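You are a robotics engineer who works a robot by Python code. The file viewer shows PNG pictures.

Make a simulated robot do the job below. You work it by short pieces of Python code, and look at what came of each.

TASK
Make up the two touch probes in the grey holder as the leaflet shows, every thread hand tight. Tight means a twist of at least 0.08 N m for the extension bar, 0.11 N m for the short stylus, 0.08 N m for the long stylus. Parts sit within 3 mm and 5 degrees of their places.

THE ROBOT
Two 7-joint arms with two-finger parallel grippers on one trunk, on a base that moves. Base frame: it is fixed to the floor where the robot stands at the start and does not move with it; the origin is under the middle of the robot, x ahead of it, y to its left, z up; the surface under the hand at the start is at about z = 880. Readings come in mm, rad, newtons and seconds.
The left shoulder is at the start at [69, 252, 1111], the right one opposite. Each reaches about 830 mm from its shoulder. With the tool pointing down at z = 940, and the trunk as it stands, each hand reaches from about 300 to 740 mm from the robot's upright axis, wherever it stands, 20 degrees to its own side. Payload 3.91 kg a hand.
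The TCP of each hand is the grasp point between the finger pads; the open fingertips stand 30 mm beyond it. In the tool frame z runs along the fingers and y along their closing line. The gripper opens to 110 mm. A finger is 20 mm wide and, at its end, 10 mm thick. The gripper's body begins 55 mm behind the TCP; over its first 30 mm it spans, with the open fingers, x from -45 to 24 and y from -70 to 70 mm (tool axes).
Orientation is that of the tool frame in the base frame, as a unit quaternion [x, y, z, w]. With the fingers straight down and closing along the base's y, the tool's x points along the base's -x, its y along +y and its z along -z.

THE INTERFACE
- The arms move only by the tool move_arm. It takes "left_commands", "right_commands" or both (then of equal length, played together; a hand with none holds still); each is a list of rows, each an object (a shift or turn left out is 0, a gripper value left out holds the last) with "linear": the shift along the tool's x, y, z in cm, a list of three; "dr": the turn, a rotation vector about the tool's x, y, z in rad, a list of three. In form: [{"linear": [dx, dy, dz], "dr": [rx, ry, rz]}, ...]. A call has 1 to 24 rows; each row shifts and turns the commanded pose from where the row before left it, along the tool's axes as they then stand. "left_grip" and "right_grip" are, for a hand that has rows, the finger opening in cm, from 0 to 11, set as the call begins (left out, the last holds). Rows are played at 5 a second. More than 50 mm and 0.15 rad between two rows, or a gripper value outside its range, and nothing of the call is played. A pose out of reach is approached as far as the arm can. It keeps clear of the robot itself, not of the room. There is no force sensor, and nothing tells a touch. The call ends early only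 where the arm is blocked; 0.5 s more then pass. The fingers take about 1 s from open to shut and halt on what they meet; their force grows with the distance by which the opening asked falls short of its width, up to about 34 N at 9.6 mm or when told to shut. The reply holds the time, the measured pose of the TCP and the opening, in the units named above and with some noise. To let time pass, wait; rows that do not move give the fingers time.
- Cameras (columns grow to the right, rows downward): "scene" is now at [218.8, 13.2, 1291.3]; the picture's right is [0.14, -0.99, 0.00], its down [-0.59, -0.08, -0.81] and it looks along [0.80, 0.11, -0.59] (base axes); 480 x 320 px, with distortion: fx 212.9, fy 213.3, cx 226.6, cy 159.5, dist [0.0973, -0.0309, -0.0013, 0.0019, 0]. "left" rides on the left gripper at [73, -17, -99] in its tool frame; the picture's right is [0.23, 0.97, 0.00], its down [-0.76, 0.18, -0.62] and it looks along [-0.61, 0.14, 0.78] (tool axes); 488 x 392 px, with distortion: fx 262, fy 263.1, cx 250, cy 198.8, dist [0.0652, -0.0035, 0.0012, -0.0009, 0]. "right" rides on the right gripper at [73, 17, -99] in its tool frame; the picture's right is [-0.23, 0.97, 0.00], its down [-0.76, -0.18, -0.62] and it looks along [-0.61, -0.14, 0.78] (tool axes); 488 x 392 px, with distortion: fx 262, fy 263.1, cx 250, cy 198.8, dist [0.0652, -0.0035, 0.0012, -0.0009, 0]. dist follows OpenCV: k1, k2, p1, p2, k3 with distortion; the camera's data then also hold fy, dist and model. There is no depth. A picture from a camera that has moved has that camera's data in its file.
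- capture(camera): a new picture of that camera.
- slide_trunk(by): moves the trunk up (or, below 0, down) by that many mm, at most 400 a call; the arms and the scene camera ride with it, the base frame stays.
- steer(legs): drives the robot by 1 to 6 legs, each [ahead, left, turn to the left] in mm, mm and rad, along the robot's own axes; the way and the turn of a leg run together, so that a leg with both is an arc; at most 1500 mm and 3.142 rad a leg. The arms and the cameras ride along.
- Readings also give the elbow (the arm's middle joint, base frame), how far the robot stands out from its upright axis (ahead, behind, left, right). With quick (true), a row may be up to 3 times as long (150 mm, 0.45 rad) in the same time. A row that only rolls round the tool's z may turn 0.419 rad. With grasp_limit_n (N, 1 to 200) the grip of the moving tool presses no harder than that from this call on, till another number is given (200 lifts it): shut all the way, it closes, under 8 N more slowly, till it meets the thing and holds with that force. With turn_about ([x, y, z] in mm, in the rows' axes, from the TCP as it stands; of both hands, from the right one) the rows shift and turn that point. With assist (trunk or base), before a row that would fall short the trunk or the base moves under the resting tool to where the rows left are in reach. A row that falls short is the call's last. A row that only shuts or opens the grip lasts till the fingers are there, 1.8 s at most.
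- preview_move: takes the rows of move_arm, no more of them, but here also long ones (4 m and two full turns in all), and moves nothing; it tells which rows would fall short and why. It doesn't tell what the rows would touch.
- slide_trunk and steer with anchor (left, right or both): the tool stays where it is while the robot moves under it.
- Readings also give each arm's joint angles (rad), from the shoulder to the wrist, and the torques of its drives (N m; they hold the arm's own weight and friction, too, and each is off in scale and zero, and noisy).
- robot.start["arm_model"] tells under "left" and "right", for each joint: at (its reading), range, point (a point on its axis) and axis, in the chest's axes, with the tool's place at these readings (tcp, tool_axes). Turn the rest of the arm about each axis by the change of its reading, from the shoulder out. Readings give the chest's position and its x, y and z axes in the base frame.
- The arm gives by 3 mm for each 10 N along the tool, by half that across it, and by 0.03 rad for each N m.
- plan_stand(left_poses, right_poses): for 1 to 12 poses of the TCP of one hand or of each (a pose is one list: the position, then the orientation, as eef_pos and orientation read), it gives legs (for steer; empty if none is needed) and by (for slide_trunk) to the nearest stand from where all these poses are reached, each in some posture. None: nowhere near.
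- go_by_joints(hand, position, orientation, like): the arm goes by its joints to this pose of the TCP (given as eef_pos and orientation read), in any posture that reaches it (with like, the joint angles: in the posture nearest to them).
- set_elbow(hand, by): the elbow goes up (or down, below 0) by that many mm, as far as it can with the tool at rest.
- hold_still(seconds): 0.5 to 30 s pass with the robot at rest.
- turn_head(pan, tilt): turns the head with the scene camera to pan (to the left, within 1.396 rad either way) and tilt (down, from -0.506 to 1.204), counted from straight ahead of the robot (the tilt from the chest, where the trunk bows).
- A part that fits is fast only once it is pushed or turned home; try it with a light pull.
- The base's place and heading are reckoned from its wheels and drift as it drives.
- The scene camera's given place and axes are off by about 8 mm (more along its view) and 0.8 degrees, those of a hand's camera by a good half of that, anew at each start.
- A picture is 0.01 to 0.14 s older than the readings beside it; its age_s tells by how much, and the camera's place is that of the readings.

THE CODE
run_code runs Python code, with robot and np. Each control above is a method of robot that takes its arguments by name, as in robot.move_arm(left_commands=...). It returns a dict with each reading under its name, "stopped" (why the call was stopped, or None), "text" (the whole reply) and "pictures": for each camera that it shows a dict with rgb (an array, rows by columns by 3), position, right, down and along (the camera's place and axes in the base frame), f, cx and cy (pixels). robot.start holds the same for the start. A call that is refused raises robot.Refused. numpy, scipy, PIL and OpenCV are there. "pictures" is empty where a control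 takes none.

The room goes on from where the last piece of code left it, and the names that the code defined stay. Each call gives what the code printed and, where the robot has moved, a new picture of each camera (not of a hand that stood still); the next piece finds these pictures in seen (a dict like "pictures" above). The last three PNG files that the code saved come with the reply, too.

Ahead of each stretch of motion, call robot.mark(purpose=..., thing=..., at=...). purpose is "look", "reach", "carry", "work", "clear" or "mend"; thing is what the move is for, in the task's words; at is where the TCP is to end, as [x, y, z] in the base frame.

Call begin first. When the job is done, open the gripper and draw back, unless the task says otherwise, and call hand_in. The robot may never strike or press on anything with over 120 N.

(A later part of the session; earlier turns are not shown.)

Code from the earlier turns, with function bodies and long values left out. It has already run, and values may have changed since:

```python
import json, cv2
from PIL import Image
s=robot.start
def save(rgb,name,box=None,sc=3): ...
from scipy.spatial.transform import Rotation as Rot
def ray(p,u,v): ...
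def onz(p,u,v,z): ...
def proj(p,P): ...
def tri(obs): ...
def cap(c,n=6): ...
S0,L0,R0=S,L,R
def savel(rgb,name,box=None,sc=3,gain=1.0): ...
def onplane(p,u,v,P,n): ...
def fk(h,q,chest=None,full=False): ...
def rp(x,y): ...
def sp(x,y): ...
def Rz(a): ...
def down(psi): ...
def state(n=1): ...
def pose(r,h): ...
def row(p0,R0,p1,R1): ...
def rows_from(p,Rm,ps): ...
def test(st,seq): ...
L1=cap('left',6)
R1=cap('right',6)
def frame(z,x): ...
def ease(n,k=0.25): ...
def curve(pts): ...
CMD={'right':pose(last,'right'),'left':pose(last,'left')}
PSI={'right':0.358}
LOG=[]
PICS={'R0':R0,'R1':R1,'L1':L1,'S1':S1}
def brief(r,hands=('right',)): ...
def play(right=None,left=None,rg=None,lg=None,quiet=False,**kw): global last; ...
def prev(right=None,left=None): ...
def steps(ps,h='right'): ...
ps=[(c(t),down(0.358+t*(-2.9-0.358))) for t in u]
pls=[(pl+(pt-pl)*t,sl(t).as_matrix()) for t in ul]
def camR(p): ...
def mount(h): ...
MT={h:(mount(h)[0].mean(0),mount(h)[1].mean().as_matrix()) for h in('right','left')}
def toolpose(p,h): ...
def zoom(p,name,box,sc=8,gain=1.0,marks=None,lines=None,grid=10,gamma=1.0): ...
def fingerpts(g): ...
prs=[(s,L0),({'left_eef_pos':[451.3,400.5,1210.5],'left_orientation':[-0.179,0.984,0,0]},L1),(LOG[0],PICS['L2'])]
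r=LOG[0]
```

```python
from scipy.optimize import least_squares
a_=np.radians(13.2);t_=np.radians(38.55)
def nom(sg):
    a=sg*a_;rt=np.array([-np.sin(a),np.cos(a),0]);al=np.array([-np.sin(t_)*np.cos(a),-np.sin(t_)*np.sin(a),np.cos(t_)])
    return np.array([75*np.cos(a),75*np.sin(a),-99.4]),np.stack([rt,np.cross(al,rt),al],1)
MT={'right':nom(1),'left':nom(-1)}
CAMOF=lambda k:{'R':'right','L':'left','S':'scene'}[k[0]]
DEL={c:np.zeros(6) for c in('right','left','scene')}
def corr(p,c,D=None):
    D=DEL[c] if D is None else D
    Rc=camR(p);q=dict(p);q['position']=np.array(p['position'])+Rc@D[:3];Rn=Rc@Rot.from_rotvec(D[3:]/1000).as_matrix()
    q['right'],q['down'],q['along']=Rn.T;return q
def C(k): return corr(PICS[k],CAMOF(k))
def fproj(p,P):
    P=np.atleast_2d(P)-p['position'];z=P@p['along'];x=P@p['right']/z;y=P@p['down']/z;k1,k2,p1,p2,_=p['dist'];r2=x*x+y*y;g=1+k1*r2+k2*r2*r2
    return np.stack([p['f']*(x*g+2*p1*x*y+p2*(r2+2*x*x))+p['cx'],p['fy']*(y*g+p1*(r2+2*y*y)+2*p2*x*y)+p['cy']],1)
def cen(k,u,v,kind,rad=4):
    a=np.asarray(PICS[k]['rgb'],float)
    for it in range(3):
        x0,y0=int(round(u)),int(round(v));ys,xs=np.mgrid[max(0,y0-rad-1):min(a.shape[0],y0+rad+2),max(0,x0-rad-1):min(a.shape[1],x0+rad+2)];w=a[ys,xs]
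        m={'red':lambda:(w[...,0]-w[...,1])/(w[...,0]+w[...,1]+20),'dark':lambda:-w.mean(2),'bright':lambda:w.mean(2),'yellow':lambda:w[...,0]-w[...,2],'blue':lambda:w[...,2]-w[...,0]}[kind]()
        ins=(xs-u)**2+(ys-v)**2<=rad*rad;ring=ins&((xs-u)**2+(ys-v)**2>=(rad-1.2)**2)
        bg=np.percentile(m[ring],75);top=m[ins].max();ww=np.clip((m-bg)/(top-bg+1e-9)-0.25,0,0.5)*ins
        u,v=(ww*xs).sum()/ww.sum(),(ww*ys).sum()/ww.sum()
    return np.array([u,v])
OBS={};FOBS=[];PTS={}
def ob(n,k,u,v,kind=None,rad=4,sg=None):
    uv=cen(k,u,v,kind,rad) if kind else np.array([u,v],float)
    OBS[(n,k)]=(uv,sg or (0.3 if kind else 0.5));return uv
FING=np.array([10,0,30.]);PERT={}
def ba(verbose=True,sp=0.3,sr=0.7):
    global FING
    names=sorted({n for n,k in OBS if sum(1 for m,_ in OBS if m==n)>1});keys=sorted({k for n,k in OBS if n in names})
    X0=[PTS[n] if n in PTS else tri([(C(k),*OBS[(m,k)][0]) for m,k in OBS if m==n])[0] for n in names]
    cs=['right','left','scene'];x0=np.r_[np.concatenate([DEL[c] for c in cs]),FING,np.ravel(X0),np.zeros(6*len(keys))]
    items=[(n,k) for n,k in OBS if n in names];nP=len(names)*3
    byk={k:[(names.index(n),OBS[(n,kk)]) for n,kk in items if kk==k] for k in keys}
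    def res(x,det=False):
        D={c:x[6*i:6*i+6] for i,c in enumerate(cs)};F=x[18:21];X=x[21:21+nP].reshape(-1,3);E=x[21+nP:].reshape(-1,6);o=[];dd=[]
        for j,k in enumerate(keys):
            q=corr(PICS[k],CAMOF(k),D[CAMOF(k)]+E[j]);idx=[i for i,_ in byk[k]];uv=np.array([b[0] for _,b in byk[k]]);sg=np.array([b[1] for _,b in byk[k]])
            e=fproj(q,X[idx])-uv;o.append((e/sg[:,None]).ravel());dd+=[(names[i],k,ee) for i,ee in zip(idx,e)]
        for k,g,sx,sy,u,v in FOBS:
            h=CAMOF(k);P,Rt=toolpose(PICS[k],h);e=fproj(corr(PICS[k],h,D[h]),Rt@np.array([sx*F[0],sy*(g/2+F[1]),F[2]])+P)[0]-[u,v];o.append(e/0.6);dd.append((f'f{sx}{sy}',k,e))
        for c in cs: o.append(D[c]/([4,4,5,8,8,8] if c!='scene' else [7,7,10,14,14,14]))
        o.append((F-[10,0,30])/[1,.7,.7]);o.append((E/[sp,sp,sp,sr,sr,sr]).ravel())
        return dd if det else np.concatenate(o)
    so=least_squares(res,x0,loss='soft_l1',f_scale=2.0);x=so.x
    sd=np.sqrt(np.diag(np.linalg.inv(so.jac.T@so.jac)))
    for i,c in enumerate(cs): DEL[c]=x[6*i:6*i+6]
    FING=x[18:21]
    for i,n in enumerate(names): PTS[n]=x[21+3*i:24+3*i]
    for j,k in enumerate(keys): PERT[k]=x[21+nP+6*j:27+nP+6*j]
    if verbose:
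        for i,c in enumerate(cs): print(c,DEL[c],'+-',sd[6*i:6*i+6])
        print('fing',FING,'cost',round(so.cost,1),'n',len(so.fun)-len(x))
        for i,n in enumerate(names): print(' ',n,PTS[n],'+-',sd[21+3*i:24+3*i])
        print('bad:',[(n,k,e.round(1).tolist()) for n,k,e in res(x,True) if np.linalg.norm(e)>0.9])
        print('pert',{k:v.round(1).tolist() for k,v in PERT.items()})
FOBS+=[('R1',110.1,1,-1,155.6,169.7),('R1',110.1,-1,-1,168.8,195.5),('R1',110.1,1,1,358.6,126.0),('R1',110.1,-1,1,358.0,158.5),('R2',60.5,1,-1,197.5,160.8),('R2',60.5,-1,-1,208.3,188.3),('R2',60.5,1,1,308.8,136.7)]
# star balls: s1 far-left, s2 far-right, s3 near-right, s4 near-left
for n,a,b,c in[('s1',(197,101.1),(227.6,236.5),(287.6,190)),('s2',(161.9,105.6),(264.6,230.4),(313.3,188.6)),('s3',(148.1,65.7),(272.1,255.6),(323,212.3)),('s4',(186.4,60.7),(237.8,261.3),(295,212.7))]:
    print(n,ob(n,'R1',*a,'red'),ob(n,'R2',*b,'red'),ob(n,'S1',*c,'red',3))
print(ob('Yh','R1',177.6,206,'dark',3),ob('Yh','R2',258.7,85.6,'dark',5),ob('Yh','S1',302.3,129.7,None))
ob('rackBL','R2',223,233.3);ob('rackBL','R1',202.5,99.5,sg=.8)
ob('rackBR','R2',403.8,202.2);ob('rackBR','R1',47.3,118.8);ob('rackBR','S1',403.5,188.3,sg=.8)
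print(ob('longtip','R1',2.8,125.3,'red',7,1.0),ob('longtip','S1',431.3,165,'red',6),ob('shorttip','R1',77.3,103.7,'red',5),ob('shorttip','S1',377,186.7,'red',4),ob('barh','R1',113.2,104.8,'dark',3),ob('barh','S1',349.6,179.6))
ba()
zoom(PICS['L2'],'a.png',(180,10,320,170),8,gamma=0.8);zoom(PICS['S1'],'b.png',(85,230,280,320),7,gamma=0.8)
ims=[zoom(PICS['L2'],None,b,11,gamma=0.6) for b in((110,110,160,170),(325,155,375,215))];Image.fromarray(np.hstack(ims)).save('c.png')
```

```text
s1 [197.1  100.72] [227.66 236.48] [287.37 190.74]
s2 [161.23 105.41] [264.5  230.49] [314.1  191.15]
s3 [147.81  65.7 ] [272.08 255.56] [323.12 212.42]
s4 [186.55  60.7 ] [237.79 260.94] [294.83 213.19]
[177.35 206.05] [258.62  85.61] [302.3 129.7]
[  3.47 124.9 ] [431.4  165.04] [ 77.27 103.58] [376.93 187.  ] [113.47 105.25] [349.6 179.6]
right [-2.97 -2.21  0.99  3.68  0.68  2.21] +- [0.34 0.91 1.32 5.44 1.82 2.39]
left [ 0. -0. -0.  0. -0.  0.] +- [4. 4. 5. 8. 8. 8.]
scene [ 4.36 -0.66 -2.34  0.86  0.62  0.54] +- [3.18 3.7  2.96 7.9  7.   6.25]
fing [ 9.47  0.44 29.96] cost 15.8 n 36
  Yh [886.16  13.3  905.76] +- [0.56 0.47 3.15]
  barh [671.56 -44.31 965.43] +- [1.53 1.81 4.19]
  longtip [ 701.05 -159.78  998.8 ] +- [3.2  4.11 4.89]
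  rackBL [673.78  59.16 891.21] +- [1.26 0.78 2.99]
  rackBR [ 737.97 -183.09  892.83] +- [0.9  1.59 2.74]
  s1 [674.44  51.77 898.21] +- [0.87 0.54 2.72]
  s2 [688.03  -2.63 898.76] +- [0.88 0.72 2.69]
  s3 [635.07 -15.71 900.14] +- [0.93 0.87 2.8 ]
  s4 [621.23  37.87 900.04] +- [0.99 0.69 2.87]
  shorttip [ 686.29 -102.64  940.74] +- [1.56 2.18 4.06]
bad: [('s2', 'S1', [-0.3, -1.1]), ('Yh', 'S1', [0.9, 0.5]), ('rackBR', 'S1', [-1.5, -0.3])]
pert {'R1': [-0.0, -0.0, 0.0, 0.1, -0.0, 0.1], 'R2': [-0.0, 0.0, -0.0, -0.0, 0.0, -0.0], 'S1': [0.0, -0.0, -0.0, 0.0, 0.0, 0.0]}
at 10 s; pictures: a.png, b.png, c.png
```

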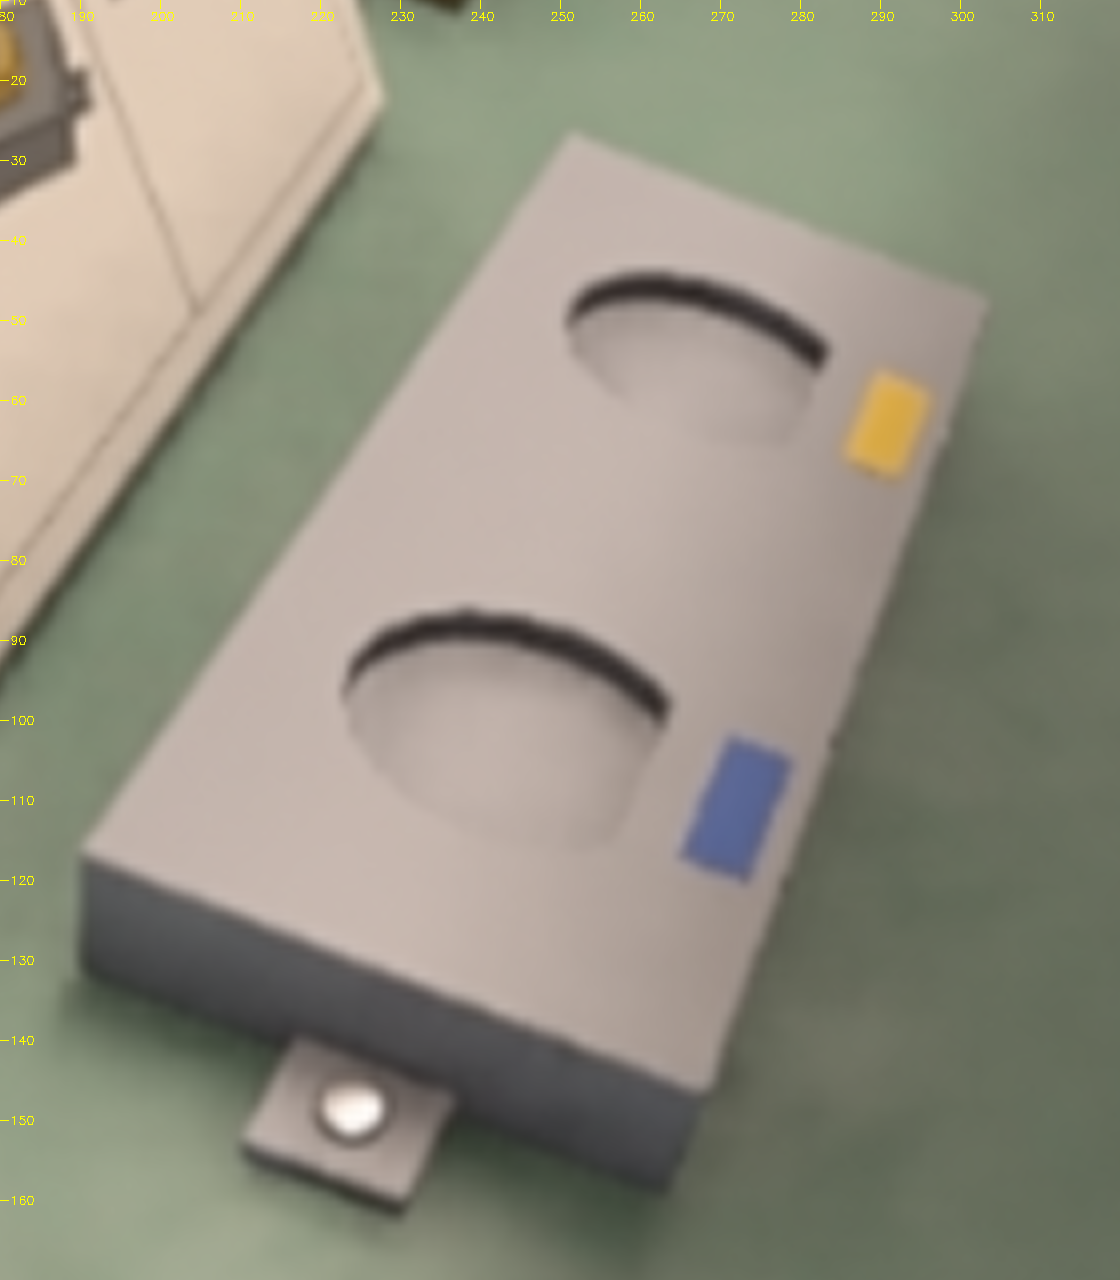

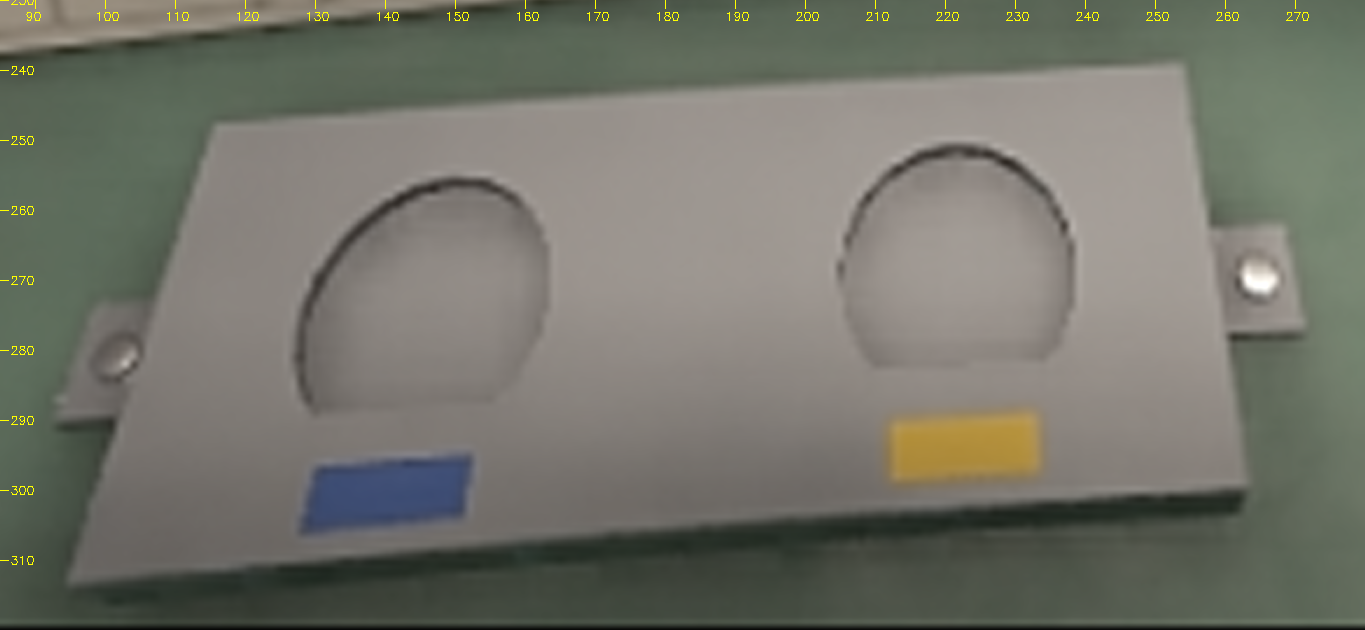

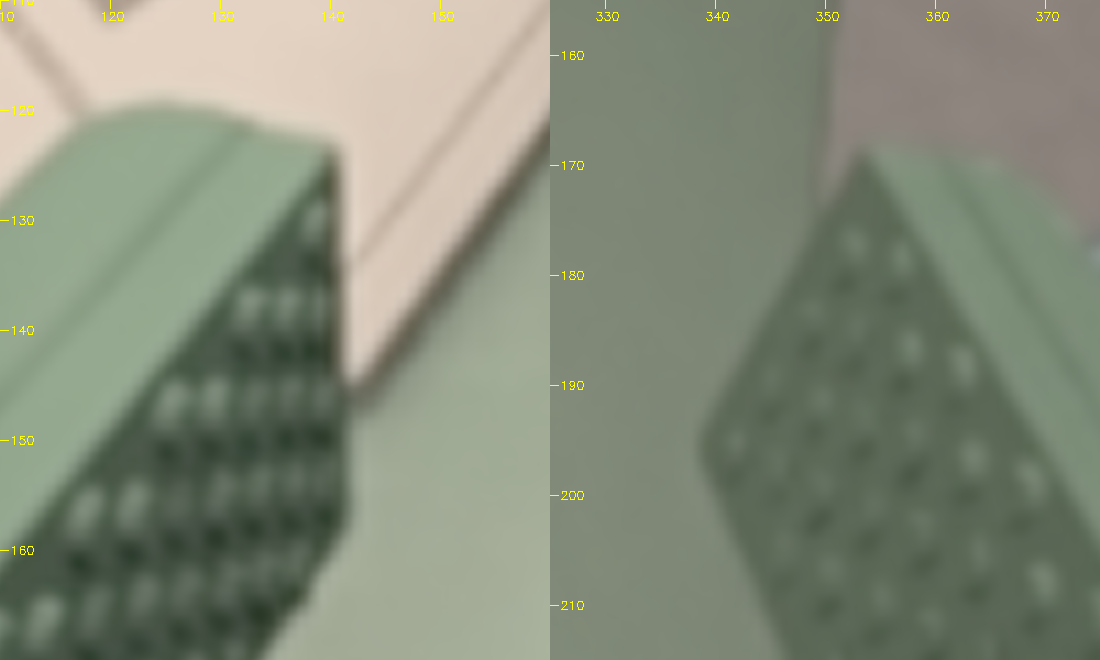

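```python
FOBS+=[('L2',110.1,1,-1,140.6,123.0),('L2',110.1,-1,-1,141.8,157.8),('L2',110.1,1,1,353.5,167.8),('L2',110.1,-1,1,338.2,195.5)]
for n,a,b in[('hBL',(189.8,116.3),(115.8,247.5)),('hBR',(251.4,26.3),(254.1,239)),('hFR',(303.8,47.3),(263.2,299.6)),('hFL',(268.8,146.3),(94.3,313.6))]:
    ob(n,'L2',*a);ob(n,'S1',*b)
def quad(n,k,c):
    for i,uv in enumerate(c): ob(n+str(i),k,*uv,sg=0.6)
# label corners: 0 back-left,1 back-right,2 front-right,3 front-left
quad('lb','S1',[(129.8,296.5),(152.5,295),(151.2,303.9),(127.8,306.3)]);quad('lb','L2',[(264.7,117.2),(270.8,101.7),(279.2,105),(273.6,120.5)])
quad('ly','S1',[(211.8,290),(233.2,288.7),(233.7,297.4),(212.1,299)]);quad('ly','L2',[(285.3,67.2),(290.2,56),(296.6,59),(292.3,70.2)])
ob('leafBR','L2',228,22.3,sg=.8);ob('leafBR','S1',259.6,220.7,sg=.8);ob('leafBR','R1',235.7,47.7,sg=.8)
ba()
from scipy.ndimage import map_coordinates, gaussian_filter1d
def edges(p,P3,T3,rng=3.0,pol=None,minc=2.0):
    """P3 points, T3 outward offset points; returns found uv, normal, strength"""
    uv=fproj(p,P3);tg=fproj(p,P3+T3*0.05)-uv;tg/=np.linalg.norm(tg,axis=1)[:,None];n=np.stack([tg[:,1],-tg[:,0]],1)
    ss=np.arange(-rng-1,rng+1.01,0.125);a=np.asarray(p['rgb'],float)
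    prof=0
    for off in(-0.7,0,0.7):
        xy=uv[:,None]+n[:,None]*ss[None,:,None]+off*tg[:,None]
        prof=prof+np.stack([map_coordinates(a[...,c],[xy[...,1],xy[...,0]],order=3,mode='nearest') for c in range(3)],-1)/3
    g=gaussian_filter1d(prof,3,axis=1,order=1)*8
    m=np.linalg.norm(g,axis=2) if pol is None else g@np.array(pol,float)/np.linalg.norm(pol)
    m[:,:8]=0;m[:,-8:]=0;i=m.argmax(1);st=m.max(1);ok=(st>minc)&(i>8)&(i<len(ss)-9)&(uv[:,0]>2)&(uv[:,1]>2)&(uv[:,0]<a.shape[1]-3)&(uv[:,1]<a.shape[0]-3)
    return uv+n*ss[i][:,None],n,ok
def fit(model,x0,free,rngs=(4,2.5,1.5,1.5),prior=None,verbose=True):
    """model(x)-> list of (pic,P3,T3,pol)"""
    x=dict(x0)
    for rg in rngs:
        E=[edges(p,P,T,rg,pol) for p,P,T,pol in model(x)]
        def res(v):
            y=dict(x);y.update(zip(free,v));o=[(((fproj(p,P)-uv)*n).sum(1))[ok] for (p,P,T,pol),(uv,n,ok) in zip(model(y),E)]
            if prior:o.append(np.array([(y[k]-m)/sd*0.3 for k,(m,sd) in prior.items()]))
            return np.concatenate(o)
        so=least_squares(res,[x[k] for k in free],loss='cauchy',f_scale=0.3);x.update(zip(free,so.x))
    if verbose: print({k:round(float(x[k]),2) for k in free},'n',len(so.fun),'med',np.median(np.abs(so.fun)).round(2))
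    return x
def arc(c,r,a0,a1,n=40,Rm=np.eye(3)):
    a=np.radians(np.linspace(a0,a1,n));return np.array(c)+(r*np.stack([np.cos(a),np.sin(a),0*a],1))@Rm.T,np.stack([-np.sin(a),np.cos(a),0*a],1)@Rm.T
def seg(a,b,n=20,t0=0.08,t1=0.92):
    a=np.array(a,float);b=np.array(b,float);t=np.linspace(t0,t1,n)[:,None];return a+(b-a)*t,np.tile((b-a)/np.linalg.norm(b-a),(n,1))
def dshape(c,R,f,yaw,Rm=np.eye(3)):
    h=np.degrees(np.arccos(f/R));A=arc(c,R,yaw+h+3,yaw+360-h-3,70,Rm);e=arc(c,R,yaw-h,yaw+h,2,Rm)[0];return A,seg(e[0],e[1],24)
def draw(model,x,p,name,box,sc=8,**kw):
    return zoom(p,name,box,sc,lines=[fproj(q,P) for q,P,T,_ in model(x) if q is p],**kw)
p=C('R2')
def mdisc(x):
    A,F=dshape([x['x'],x['y'],x['z']],x['R'],x['f'],x['yaw']);B=arc([x['x'],x['y'],x['z']+x['hb']],x['rb'],0,355,40)
    return [(p,*A,None),(p,*F,None),(p,*B,None)]
xy=fit(mdisc,dict(x=886,y=13.3,z=894,R=26,f=18,yaw=-2,hb=12,rb=10),['x','y','R','f','yaw','hb','rb'])
b=onz(p,100,94.8,xy['z']+xy['hb']);print(b)
xb=fit(mdisc,dict(xy,x=b[0],y=b[1],yaw=125),['x','y','z','yaw'],rngs=(5,4,3,2,1.5))
Image.fromarray(np.hstack([draw(mdisc,xb,p,None,(65,45,150,125),8),draw(mdisc,xy,p,None,(220,45,300,125),8)])).save('a.png')
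```

```text
right [-2.95 -2.28  0.58  2.51  0.47  2.54] +- [0.31 0.75 1.29 4.   1.56 2.21]
left [ 1.03 -2.03  6.85  5.37 -4.77  2.7 ] +- [0.84 0.98 1.13 5.87 5.05 2.66]
scene [ 3.28 -0.85 -1.51  2.12  3.88  2.83] +- [2.84 3.32 1.9  7.39 5.44 4.3 ]
fing [ 9.55  0.53 29.84] cost 18.8 n 59
  Yh [886.25  13.27 906.46] +- [0.56 0.46 2.34]
  barh [671.69 -44.41 965.6 ] +- [1.52 1.69 3.82]
  hBL [492.59 341.78 902.92] +- [1.09 1.27 1.74]
  hBR [552.77 110.24 902.69] +- [1.73 1.17 2.83]
  hFL [405.64 319.07 903.04] +- [0.92 1.49 1.75]
  hFR [466.98  88.08 902.17] +- [1.44 1.23 2.81]
  lb0 [432.29 281.27 903.09] +- [1.03 1.46 1.8 ]
  lb1 [440.41 249.83 902.73] +- [1.09 1.43 1.88]
  lb2 [429.94 246.77 902.44] +- [1.07 1.44 1.87]
  lb3 [421.4  278.08 902.87] +- [1.02 1.48 1.8 ]
  leafBR [598.64 104.08 887.67] +- [1.53 1.07 3.01]
  longtip [ 701.48 -160.58  998.33] +- [3.15 3.86 4.58]
  ly0 [462.71 164.92 902.58] +- [1.29 1.33 2.31]
  ly1 [470.55 133.47 903.47] +- [1.39 1.3  2.52]
  ly2 [460.28 130.89 902.79] +- [1.36 1.31 2.52]
  ly3 [452.23 161.78 901.94] +- [1.27 1.33 2.31]
  rackBL [673.86  59.22 891.89] +- [1.13 0.76 2.33]
  rackBR [ 737.9  -183.03  893.38] +- [0.88 1.25 2.15]
  s1 [674.52  51.81 898.91] +- [0.68 0.5  2.  ]
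  s2 [688.07  -2.57 899.41] +- [0.76 0.62 2.02]
  s3 [635.09 -15.57 900.81] +- [0.74 0.67 2.08]
  s4 [621.3   38.   900.77] +- [0.74 0.57 2.1 ]
  shorttip [ 686.58 -103.    940.55] +- [1.5  2.01 3.69]
bad: [('s2', 'S1', [-0.4, -1.1]), ('rackBR', 'S1', [-1.7, -0.5])]
pert {'R1': [-0.0, -0.0, 0.0, 0.1, -0.0, 0.1], 'R2': [-0.0, 0.0, -0.0, -0.0, 0.0, 0.0], 'S1': [0.0, -0.0, -0.0, 0.0, 0.0, 0.0], 'L2': [-0.0, -0.0, -0.0, 0.0, -0.0, -0.0]}
code16:42: RuntimeWarning: invalid value encountered in arccos
  h=np.degrees(np.arccos(f/R));A=arc(c,R,yaw+h+3,yaw+360-h-3,70,Rm);e=arc(c,R,yaw-h,yaw+h,2,Rm)[0];return A,seg(e[0],e[1],24)
{'x': 886.14, 'y': 13.14, 'R': 26.64, 'f': 18.83, 'yaw': -1.9, 'hb': 12.31, 'rb': 10.25} n 134 med 0.12
[874.43 162.9  906.31]
{'x': 874.35, 'y': 162.99, 'z': 893.75, 'yaw': 139.31} n 129 med 0.12
at 10 s; pictures: a.png
```

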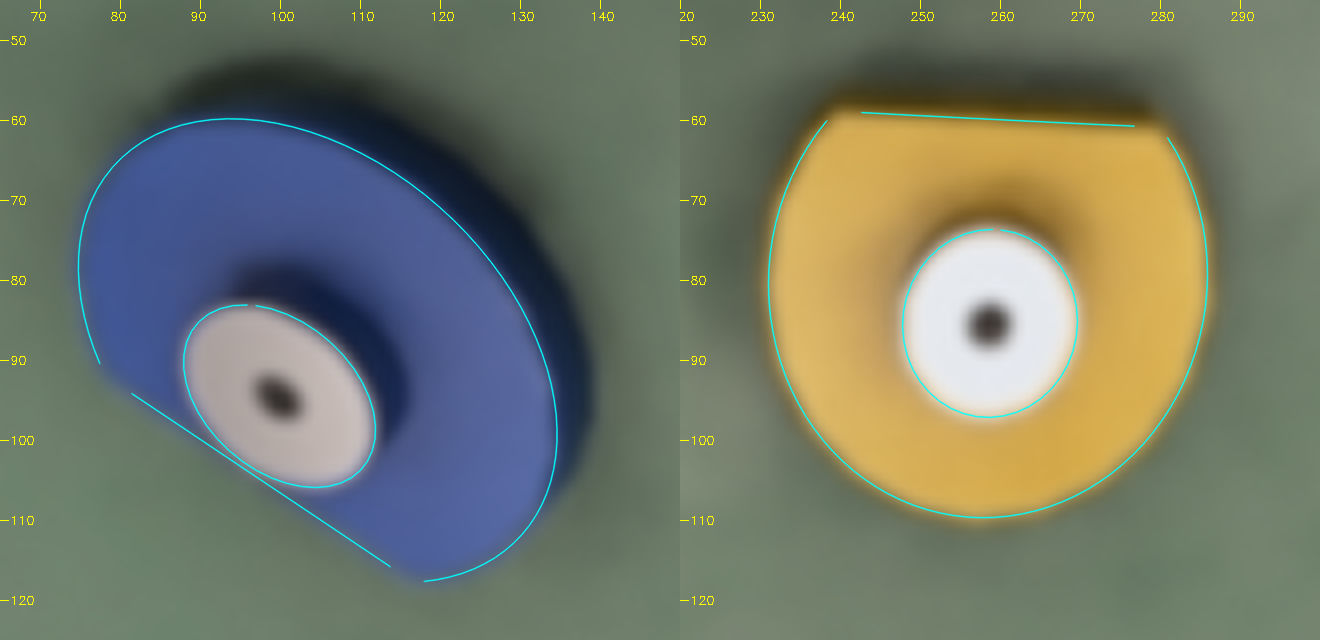

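```python
def line(p1,psi1,n=None,h='right',via=None,k=0.25,v=28.):
    p0,R0_=CMD[h];psi0=PSI[h];p1=np.array(p1,float)
    c=curve([p0]+list(via or [])+[p1]);Lg=np.linalg.norm(np.diff(c(np.linspace(0,1,50)),axis=0),axis=1).sum()
    if n is None: n=int(min(24,max(2,np.ceil(Lg/v),np.ceil(abs(psi1-psi0)/0.115))))
    ps=[(c(t),down(psi0+t*(psi1-psi0))) for t in ease(n,k)]
    return ps
def go(p1,psi1,n=None,via=None,k=0.25,v=28.,check=True,**kw):
    ps=line(p1,psi1,n,'right',via,k,v)
    if check:
        t=prev(ps)
        if t!='every row is in reach': print('PREVIEW',t);raise RuntimeError(t)
    r=play(ps,**kw);PSI['right']=psi1;return r
def snap(k,n=5):
    PICS[k]=cap(CAMOF(k),n)
    if k[0]!='S':
        h=CAMOF(k);P,Rt=toolpose(PICS[k],h);print(k,'tool from cam',P,'err',P-CMD[h][0],Rot.from_matrix(Rt@CMD[h][1].T).as_rotvec()*1000)
    return C(k)
P,Rt=toolpose(PICS['R2'],'right');print(P-CMD['right'][0],Rot.from_matrix(Rt@CMD['right'][1].T).as_rotvec()*1000)
robot.mark(purpose="reach",thing="yellow probe disc",at=[886,13,926])
go([886,13.3,952],-3.175,n=7,rg=40)
p=snap('R3')
zoom(p,'a.png',(150,50,360,230),6,marks=fproj(p,[PTS['Yh']]),lines=[fproj(p,P) for q,P,T,_ in mdisc(xy)])
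```

```text
[ 1.12  0.09 -0.82] [ 3.68 -0.19  1.76]
t=11.7 stopped=None
 right p=[884.7  12.8 952.7] err=[-1.3 -0.5  0.7] rerr(mrad)=[-1.93  4.03  1.41] gap=40.4 q=[2.34, 0.557, -2.014, 1.08, -1.227, 1.424, 0.834] tau=[20.42, -0.57, 5.33, -2.04, 0.17, -0.16, -0.18] elbow=[652.4, -186.1, 1179.6]
 chest=[225.5, 83.9, 1122.0] ["right joints allow a turn about the tool's z of: [2.269, -3.84]"]
R3 tool from cam [885.83  12.33 951.56] err [-0.17 -0.97 -0.44] [-2.79  3.01  3.36]
at 12 s; pictures: scene, right, a.png
```

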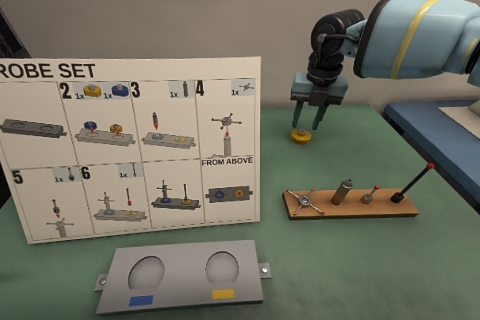

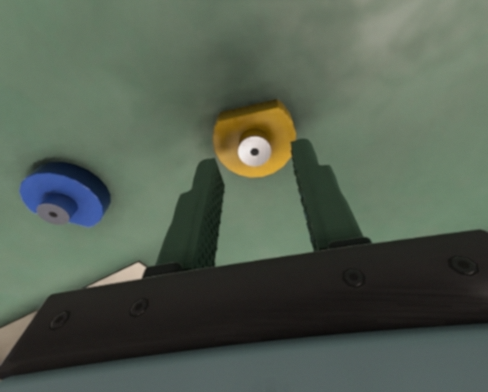

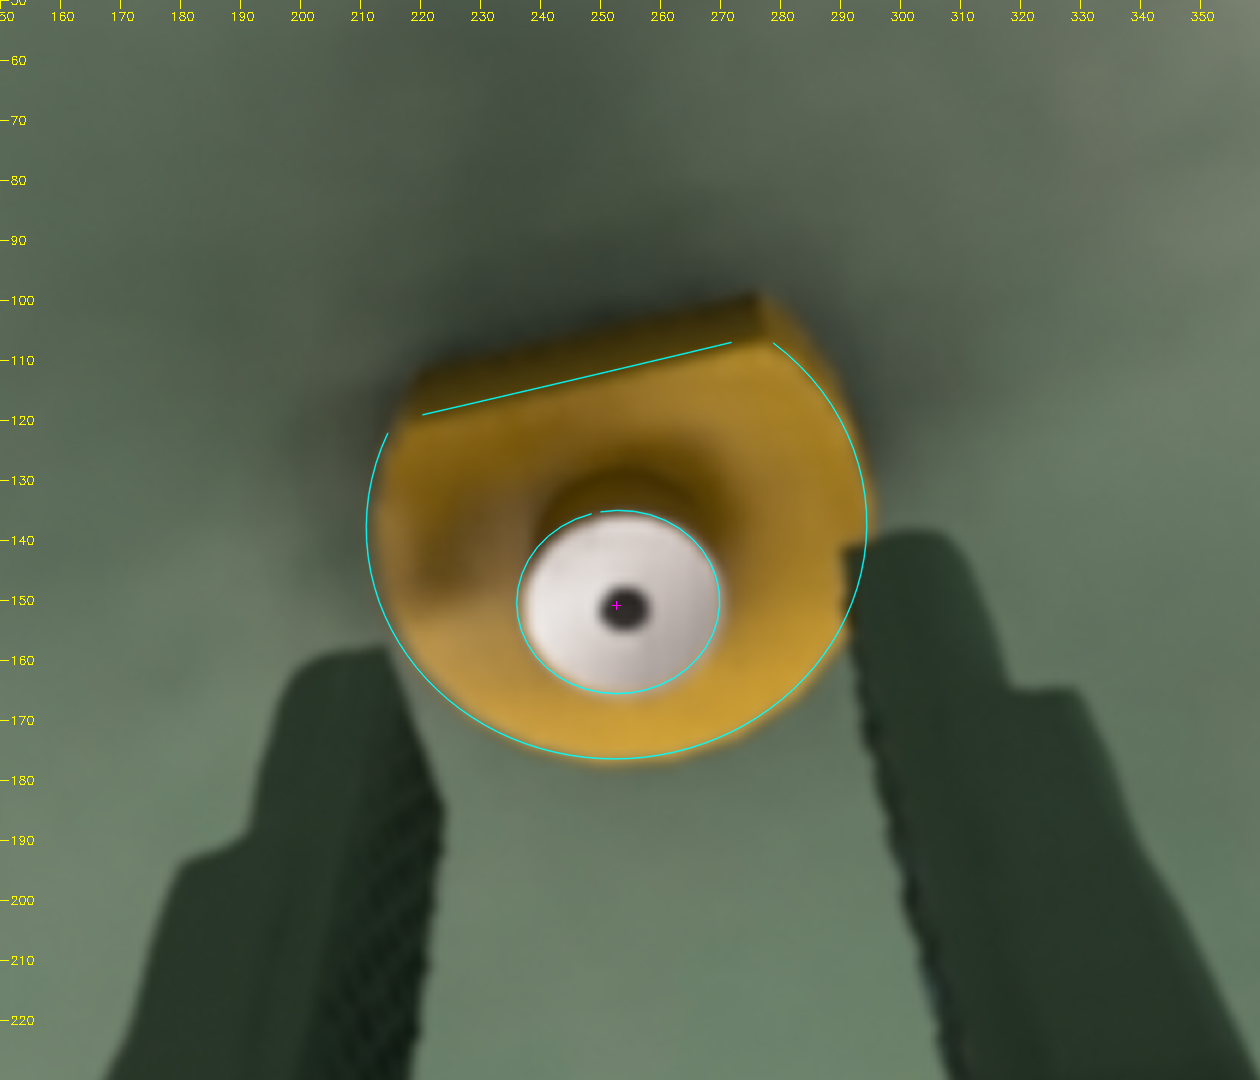

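```python
ob('Yh','R3',254,151.3,'dark',7);print(ob('Bh','R2',99.8,94.7,'dark',5),ob('Bh','R3',52.5,214,'dark',6))
FOBS+=[('R3',40.4,1,-1,214.4,157.3),('R3',40.4,-1,-1,224.3,184.3),('R3',40.4,1,1,290.1,141.0)]
ba(False,0.6,2.5);print(DEL['right'],FING,PTS['Yh'],PTS['Bh'],PERT['R2'],PERT['R3'])
def Ct(k):
    """camera in the tool frame"""
    h=CAMOF(k);q=dict(PICS[k]);q['position']=MT[h][0];q['right'],q['down'],q['along']=MT[h][1].T;return corr(q,h)
def Cw(k,P,Rm):
    """camera for a given tool pose"""
    h=CAMOF(k);q=dict(PICS[k]);q['position']=P+Rm@MT[h][0];q['right'],q['down'],q['along']=(Rm@MT[h][1]).T;return corr(q,h)
def Cp(k): return corr(PICS[k],CAMOF(k),DEL[CAMOF(k)]+PERT.get(k,np.zeros(6)))
p2,p3=Cp('R2'),Cp('R3')
def m2(x):
    o=[]
    for q in(p2,p3):
      for t in('','b'):
        A,F=dshape([x['x'+t],x['y'+t],x['z']],x['R'],x['f'],x['yaw'+t]);B=arc([x['x'+t],x['y'+t],x['z']+x['hb']],x['rb'],0,355,40)
        o+=[(q,*A,None),(q,*F,None),(q,*B,None)]
        if q is p3 and t=='': o+=[(q,*dshape([x['x'],x['y'],x['z']-x['th']],x['R'],x['f'],x['yaw'])[1],None)]
    return o
x2=fit(m2,dict(xy,xb=xb['x'],yb=xb['y'],yawb=xb['yaw'],th=14),['x','y','z','R','f','yaw','hb','rb','xb','yb','yawb','th'])
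Image.fromarray(np.hstack([draw(m2,x2,p3,None,(10,150,120,240),7),draw(m2,x2,p3,None,(205,90,305,180),7)])).save('a.png')
```

```text
[99.7  94.74] [ 52.67 214.13]
[-2.92 -2.29  0.14  1.81  0.04  2.37] [ 9.54  0.69 29.85] [885.92  12.9  906.68] [873.5  163.98 904.75] [ 0.17  0.14  0.   -0.93  0.73  0.35] [-0.29 -0.07 -0.1   0.26 -1.19  0.41]
{'x': 885.29, 'y': 12.98, 'z': 892.91, 'R': 26.74, 'f': 18.95, 'yaw': -2.1, 'hb': 12.4, 'rb': 10.22, 'xb': 873.73, 'yb': 163.29, 'yawb': 139.9, 'th': 14.91} n 540 med 0.14
at 12 s; pictures: a.png
```

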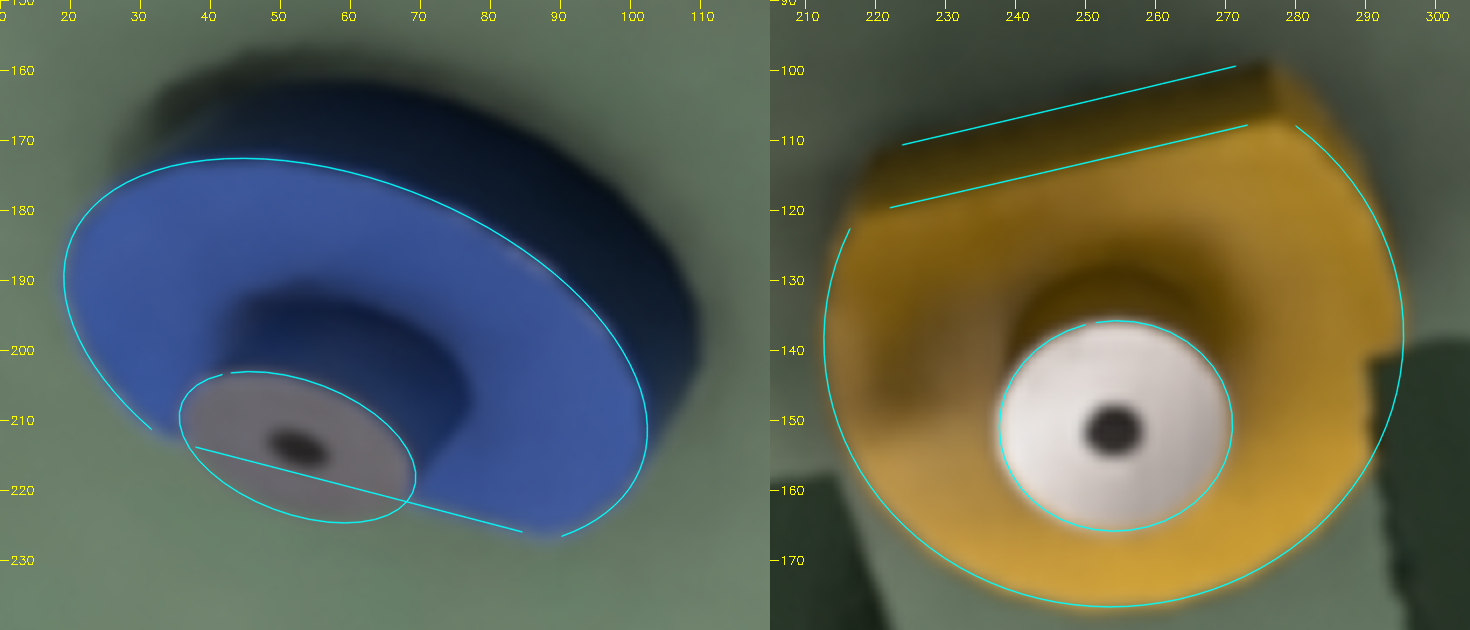

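```python
def grip(g,n=1,**kw):
    return play([CMD['right']]*n,rg=g,**kw)
go([885.6,13.3,924.5],-3.178,n=4)
grip(0)
p=snap('R4')
pt=Ct('R4')
def mhand(x):
    Rm=Rot.from_rotvec([x['a']/1000,x['b']/1000,0]).as_matrix()@np.diag([1.,-1,-1]);c=np.array([x['x'],x['y'],x['z']])
    A,F=dshape(c,x2['R'],x2['f'],x['yaw'],Rm);B=arc(c+Rm[:,2]*x2['hb'],x2['rb'],0,355,40,Rm)
    keep=(np.abs(A[0][:,1])<10)&(A[0][:,0]<0)|(A[0][:,0]>12)
    kb=np.abs(B[0][:,1])<9.5
    return [(pt,A[0][keep],A[1][keep],None),(pt,*F,None),(pt,B[0][kb],B[1][kb],None)]
xh=fit(mhand,dict(x=0,y=0,z=31.5,yaw=0,a=0,b=0),['x','y','z','yaw'])
draw(mhand,xh,pt,'a.png',(180,85,330,215),8)
pL,pS=Cp('L2'),Cp('S1')
def holder(x,views):
    Rm=Rz(np.radians(x['yaw']));c=np.array([x['x'],x['y'],x['z']]);o=[]
    cs=[c+Rm@np.array([sx*x['W']/2,sy*x['Ln']/2,0]) for sx,sy in((1,1),(1,-1),(-1,-1),(-1,1))]
    for q in views:
        for i in range(4): o.append((q,*seg(cs[i],cs[(i+1)%4],30),None))
        for sy in(1,-1):
            cc=c+Rm@np.array([x['ox'],sy*x['sp']/2,0]);A,F=dshape(cc,x['R'],x['f'],x['yaw']+180)
            nrm=A[0]-cc;far=((nrm[:,:2]*(A[0]-q['position'])[:,:2]).sum(1)/np.linalg.norm(nrm,axis=1)/np.linalg.norm(A[0]-q['position'],axis=1))>0.08
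            # rim where the dark wall shows: bright outside, dark inside
            o.append((q,A[0][far],A[1][far],[1,1,1] if True else None))
    return o
H=dict(x=479.5,y=214.7,z=902.7,yaw=14.7,W=90,Ln=240,ox=0,sp=120,R=27.5,f=19.5)
mh=lambda x:holder(x,[pL,pS])
Image.fromarray(draw(mh,H,pL,None,(180,15,320,160),7)).save('b.png');draw(mh,H,pS,'c.png',(85,230,280,320),7)
```

```text
t=12.8 stopped=None
 right p=[886.9  15.2 925.3] err=[1.3 1.9 0.8] rerr(mrad)=[ 0.    0.   -5.59] gap=40.4 q=[2.295, 0.555, -2.019, 1.077, -1.243, 1.379, 0.845] tau=[19.04, -0.35, 4.9, -2.94, 0.14, -0.18, -0.23] elbow=[656.0, -188.6, 1167.0]
 chest=[225.2, 83.9, 1122.0] ["right joints allow a turn about the tool's z of: [2.269, -3.84]"]
t=13.6 stopped=None
 right p=[887.   15.3 925.4] err=[1.4 2.  0.9] rerr(mrad)=[ 0.    0.   -5.59] gap=19.0 q=[2.295, 0.555, -2.019, 1.079, -1.244, 1.377, 0.846] tau=[19.52, -0.61, 4.55, -1.86, 0.24, 0.0, -0.16] elbow=[656.0, -188.6, 1167.0]
 chest=[225.3, 84.0, 1122.0] ["right joints allow a turn about the tool's z of: [2.269, -3.84]"]
R4 tool from cam [887.15  14.57 924.11] err [ 1.55  1.27 -0.39] [ 1.42 -0.27 -3.55]
Traceback (most recent call last):
  File "code19", line 14, in <module>
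    xh=fit(mhand,dict(x=0,y=0,z=31.5,yaw=0,a=0,b=0),['x','y','z','yaw'])
  File "code16", line 34, in fit
    so=least_squares(res,[x[k] for k in free],loss='cauchy',f_scale=0.3);x.update(zip(free,so.x))
  File "code16", line 31, in res
    y=dict(x);y.update(zip(free,v));o=[(((fproj(p,P)-uv)*n).sum(1))[ok] for (p,P,T,pol),(uv,n,ok) in zip(model(y),E)]
                                          ~~~~~~~~~~^~~
ValueError: operands could not be broadcast together with shapes (31,2) (22,2)
at 14 s; pictures: scene, right
```

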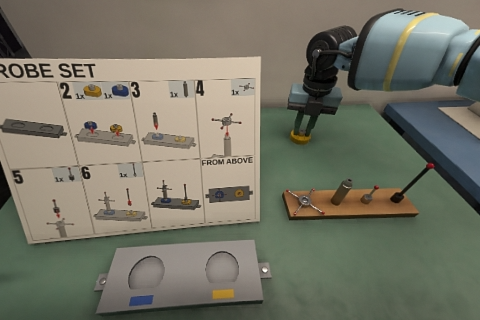

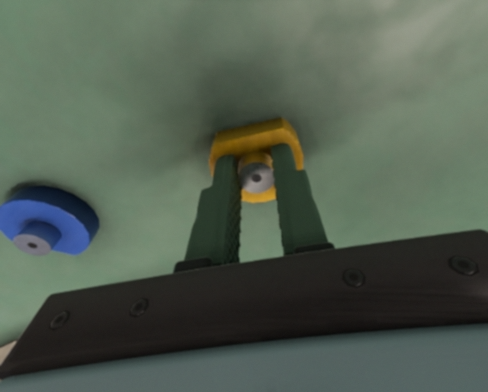

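```python
FL=np.diag([1.,-1,-1])
def mhand(x):
    Rm=Rot.from_rotvec([x['a']/1000,x['b']/1000,0]).as_matrix()@FL;c=np.array([x['x'],x['y'],x['z']])
    A,F=dshape(c,x2['R'],x2['f'],x['yaw'],Rm);bc=c+Rm[:,2]*x2['hb']
    return [(pt,*arc(c,x2['R'],*ar,12,Rm),None) for ar in x['arcs']]+[(pt,*F,None),(pt,*arc(bc,x2['rb'],-50,60,14,Rm),None),(pt,*arc(bc,x2['rb'],130,240,14,Rm),None),(pt,*arc(bc,2.5,0,345,20,Rm),None)]
xh=fit(mhand,dict(x=0,y=0,z=31.5,yaw=0,a=0,b=0,arcs=[(50,80),(-80,-50),(165,205)]),['x','y','z','yaw'])
draw(mhand,xh,pt,'a.png',(180,95,330,215),8)
pL,pS=Cp('L2'),Cp('S1')
H=dict(x=479.5,y=214.7,z=902.7,yaw=14.7,W=90,Ln=240,ox=0,sp=120,R=27.5,f=19.5,dp=6)
def pocket(x,sy): return np.array([x['x'],x['y'],x['z']])+Rz(np.radians(x['yaw']))@np.array([x['ox'],sy*x['sp']/2,0])
def holder(x,views,rect=True):
    Rm=Rz(np.radians(x['yaw']));c=np.array([x['x'],x['y'],x['z']]);o=[]
    cs=[c+Rm@np.array([sx*x['W']/2,sy*x['Ln']/2,0]) for sx,sy in((1,1),(1,-1),(-1,-1),(-1,1))]
    for q in views:
        if rect:
            for i in range(4): o.append((q,*seg(cs[i],cs[(i+1)%4],30),None))
        for sy in(1,-1):
            cc=pocket(x,sy);A,F=dshape(cc,x['R'],x['f'],x['yaw']+180)
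            c0=pocket(H0,sy);A0,F0=dshape(c0,H0['R'],H0['f'],H0['yaw']+180)
            for (P,T),(Pa,Ta) in((A,A0),(F,F0)):
                nrm=np.stack([Ta[:,1],-Ta[:,0]],1);v=Pa-q['position'];far=(nrm*v[:,:2]).sum(1)/np.abs(v[:,2])>0.25
                if far.sum()>2:
                    o.append((q,P[far],T[far],[1,1,1]));o.append((q,P[far]-[0,0,x['dp']],T[far],[-1,-1,-1]))
    return o
H0=dict(H)
mh=lambda x:holder(x,[pL,pS])
H=fit(mh,H,['x','y','z','yaw','W','Ln','ox','sp','R','dp'])
draw(mh,H,pL,'b.png',(180,15,320,160),7);draw(mh,H,pS,'c.png',(85,230,280,320),7)
print(pocket(H,1),pocket(H,-1))
```

```text
{'x': -1.89, 'y': -0.02, 'z': 31.49, 'yaw': 0.56} n 104 med 0.13
{'x': 479.48, 'y': 214.53, 'z': 902.58, 'yaw': 14.64, 'W': 89.41, 'Ln': 239.53, 'ox': -0.75, 'sp': 119.25, 'R': 25.64, 'dp': -6.4} n 379 med 0.13
[463.7  272.03 902.58] [493.83 156.65 902.58]
at 14 s; pictures: a.png, b.png, c.png
```

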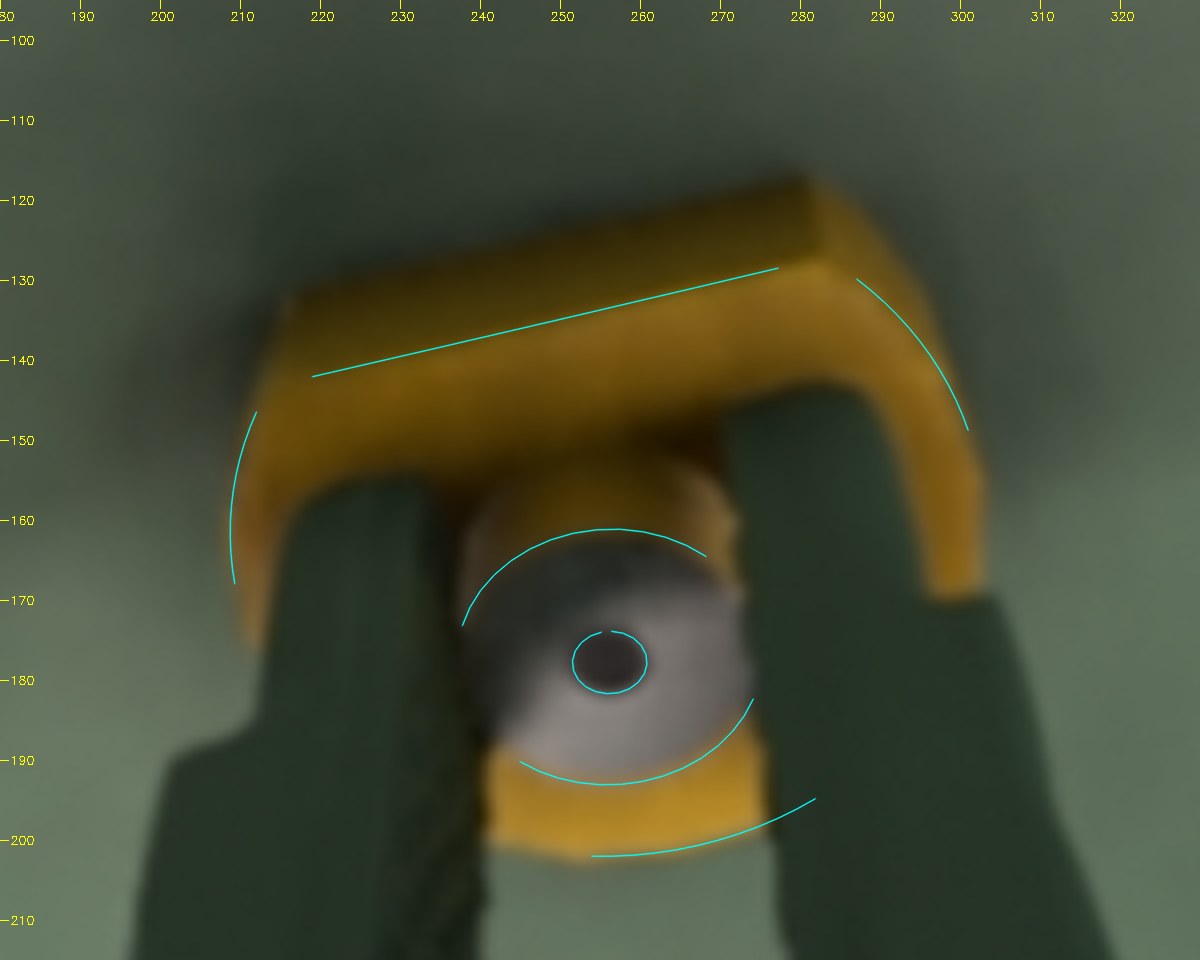

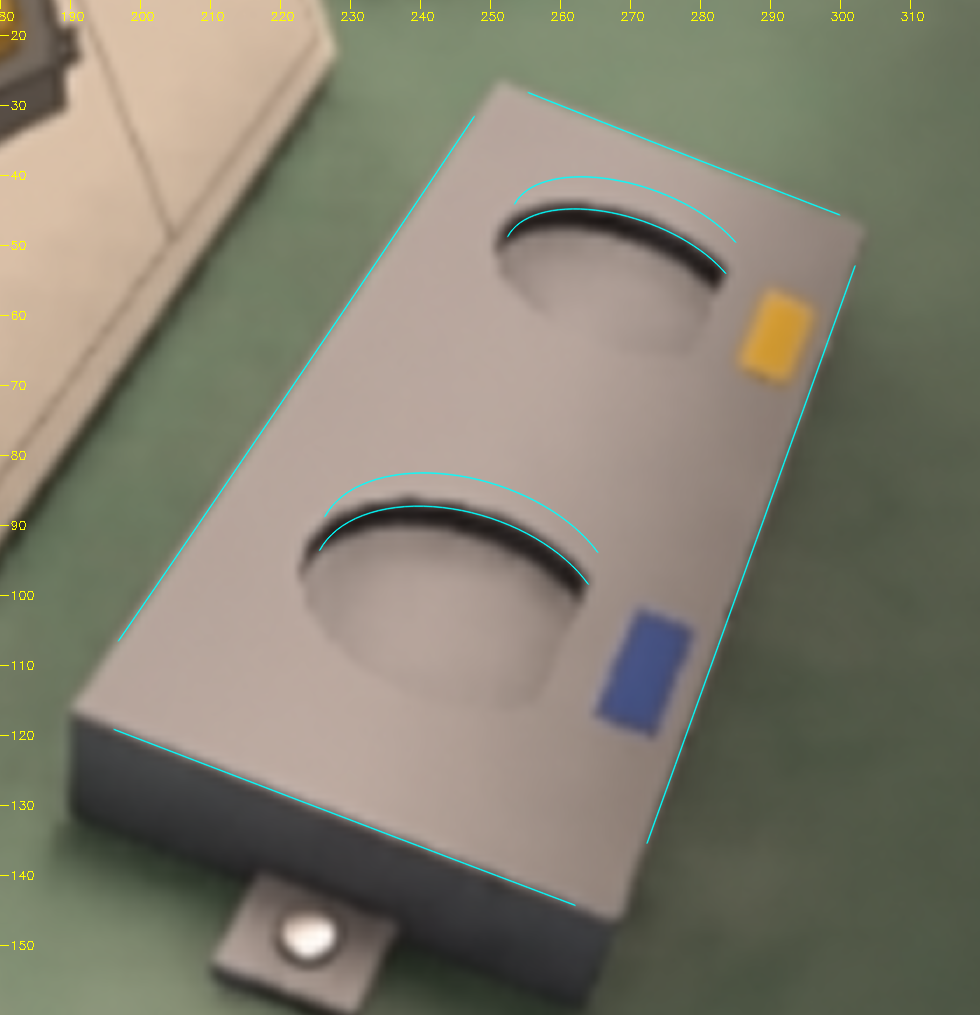

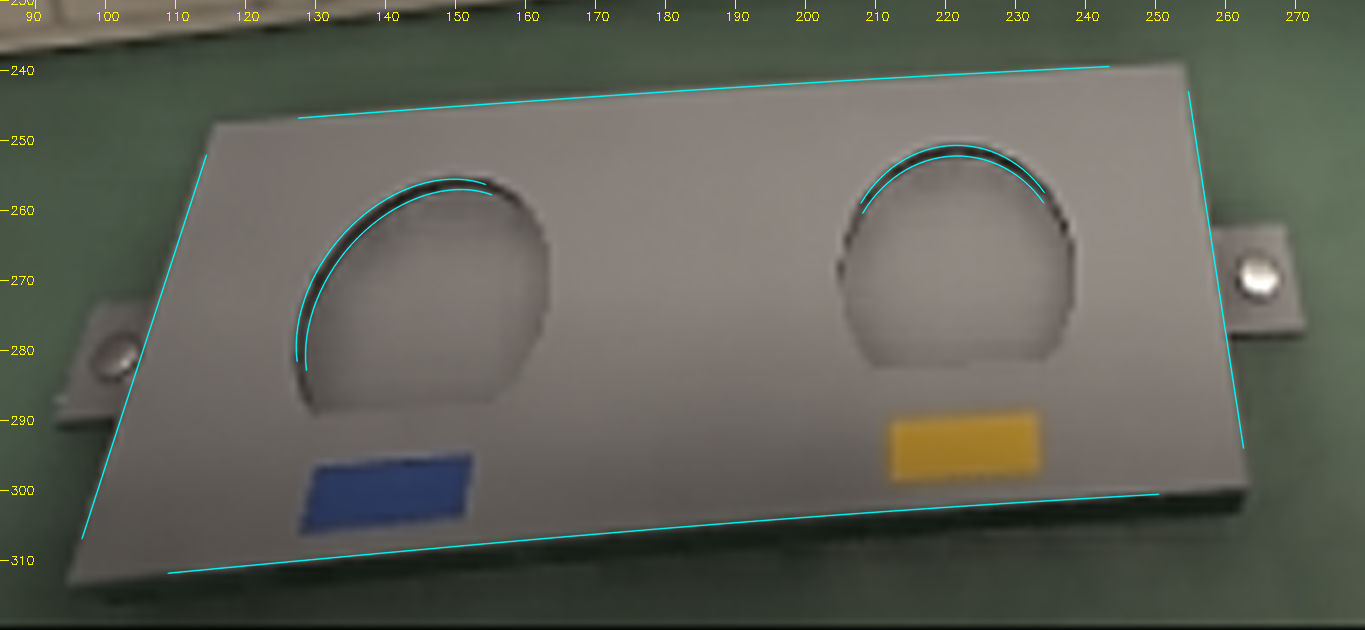

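```python
def holder(x,views,rect=True):
    Rm=Rz(np.radians(x['yaw']));c=np.array([x['x'],x['y'],x['z']]);o=[]
    cs=[c+Rm@np.array([sx*x['W']/2,sy*x['Ln']/2,0]) for sx,sy in((1,1),(1,-1),(-1,-1),(-1,1))]
    for q in views:
        if rect:
            for i in range(4): o.append((q,*seg(cs[i],cs[(i+1)%4],30),None))
        for sy in(1,-1):
            cc=pocket(x,sy);A,F=dshape(cc,x['R'],x['f'],x['yaw']+180)
            c0=pocket(H0,sy);A0,F0=dshape(c0,H0['R'],H0['f'],H0['yaw']+180)
            for (P,T),(Pa,Ta) in((A,A0),(F,F0)):
                nrm=np.stack([Ta[:,1],-Ta[:,0]],1);v=Pa-q['position'];far=(nrm*v[:,:2]).sum(1)/np.abs(v[:,2])>0.25
                if far.sum()>2:
                    o.append((q,P[far],T[far],[-1,-1,-1]));o.append((q,P[far]-[0,0,x['dp']],T[far],[1,1,1]))
    return o
H=fit(mh,H0,['x','y','z','yaw','W','Ln','ox','sp','R','dp']);print(pocket(H,1),pocket(H,-1))
robot.mark(purpose="carry",thing="yellow probe disc to its pocket in the grey holder",at=[494,157,942])
c=curve([CMD['right'][0],[884,12,965],[850,-5,1020],[720,-12,1035],[590,10,1035],[515,95,1025]])
u=ease(24,0.12);psi1=-0.45
f=lambda t:np.clip((t-0.04)/0.96,0,1)
ps=[(c(t),down(PSI['right']+f(t)*(psi1-PSI['right']))) for t in u]
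print(steps(ps),prev(ps))
if prev(ps)=='every row is in reach':
    play(ps);PSI['right']=psi1
    p=snap('R5');snap('L5')
    draw(lambda x:holder(x,[p]),H,p,'a.png',(150,0,488,260),4)
```

```text
{'x': 479.39, 'y': 214.77, 'z': 902.71, 'yaw': 14.57, 'W': 89.37, 'Ln': 239.47, 'ox': 0.05, 'sp': 119.85, 'R': 27.13, 'dp': 5.43} n 512 med 0.12
[464.36 272.77 902.71] [494.51 156.78 902.71]
(np.float64(25.6), np.float64(0.131)) every row is in reach
t=18.8 stopped=None
 right p=[ 516.7   96.1 1024.6] err=[ 1.7  1.1 -0.4] rerr(mrad)=[-1.95  0.45  0.3 ] gap=19.0 q=[2.545, 0.545, -1.66, 2.281, -1.161, 1.435, -0.642] tau=[12.79, 1.47, 5.91, -2.57, 0.23, -0.16, -0.1] elbow=[633.9, -186.0, 1245.7]
 chest=[224.1, 83.7, 1121.9] ["right joints allow a turn about the tool's z of: [3.84, -2.443]"]
R5 tool from cam [ 515.45   95.97 1023.55] err [ 0.45  0.97 -1.45] [0.07 0.78 0.69]
L5 tool from cam [ 372.79  459.88 1000.94] err [ 0.78 -0.82  0.94] [4.27 1.15 1.1 ]
at 19 s; pictures: scene, right, a.png
```

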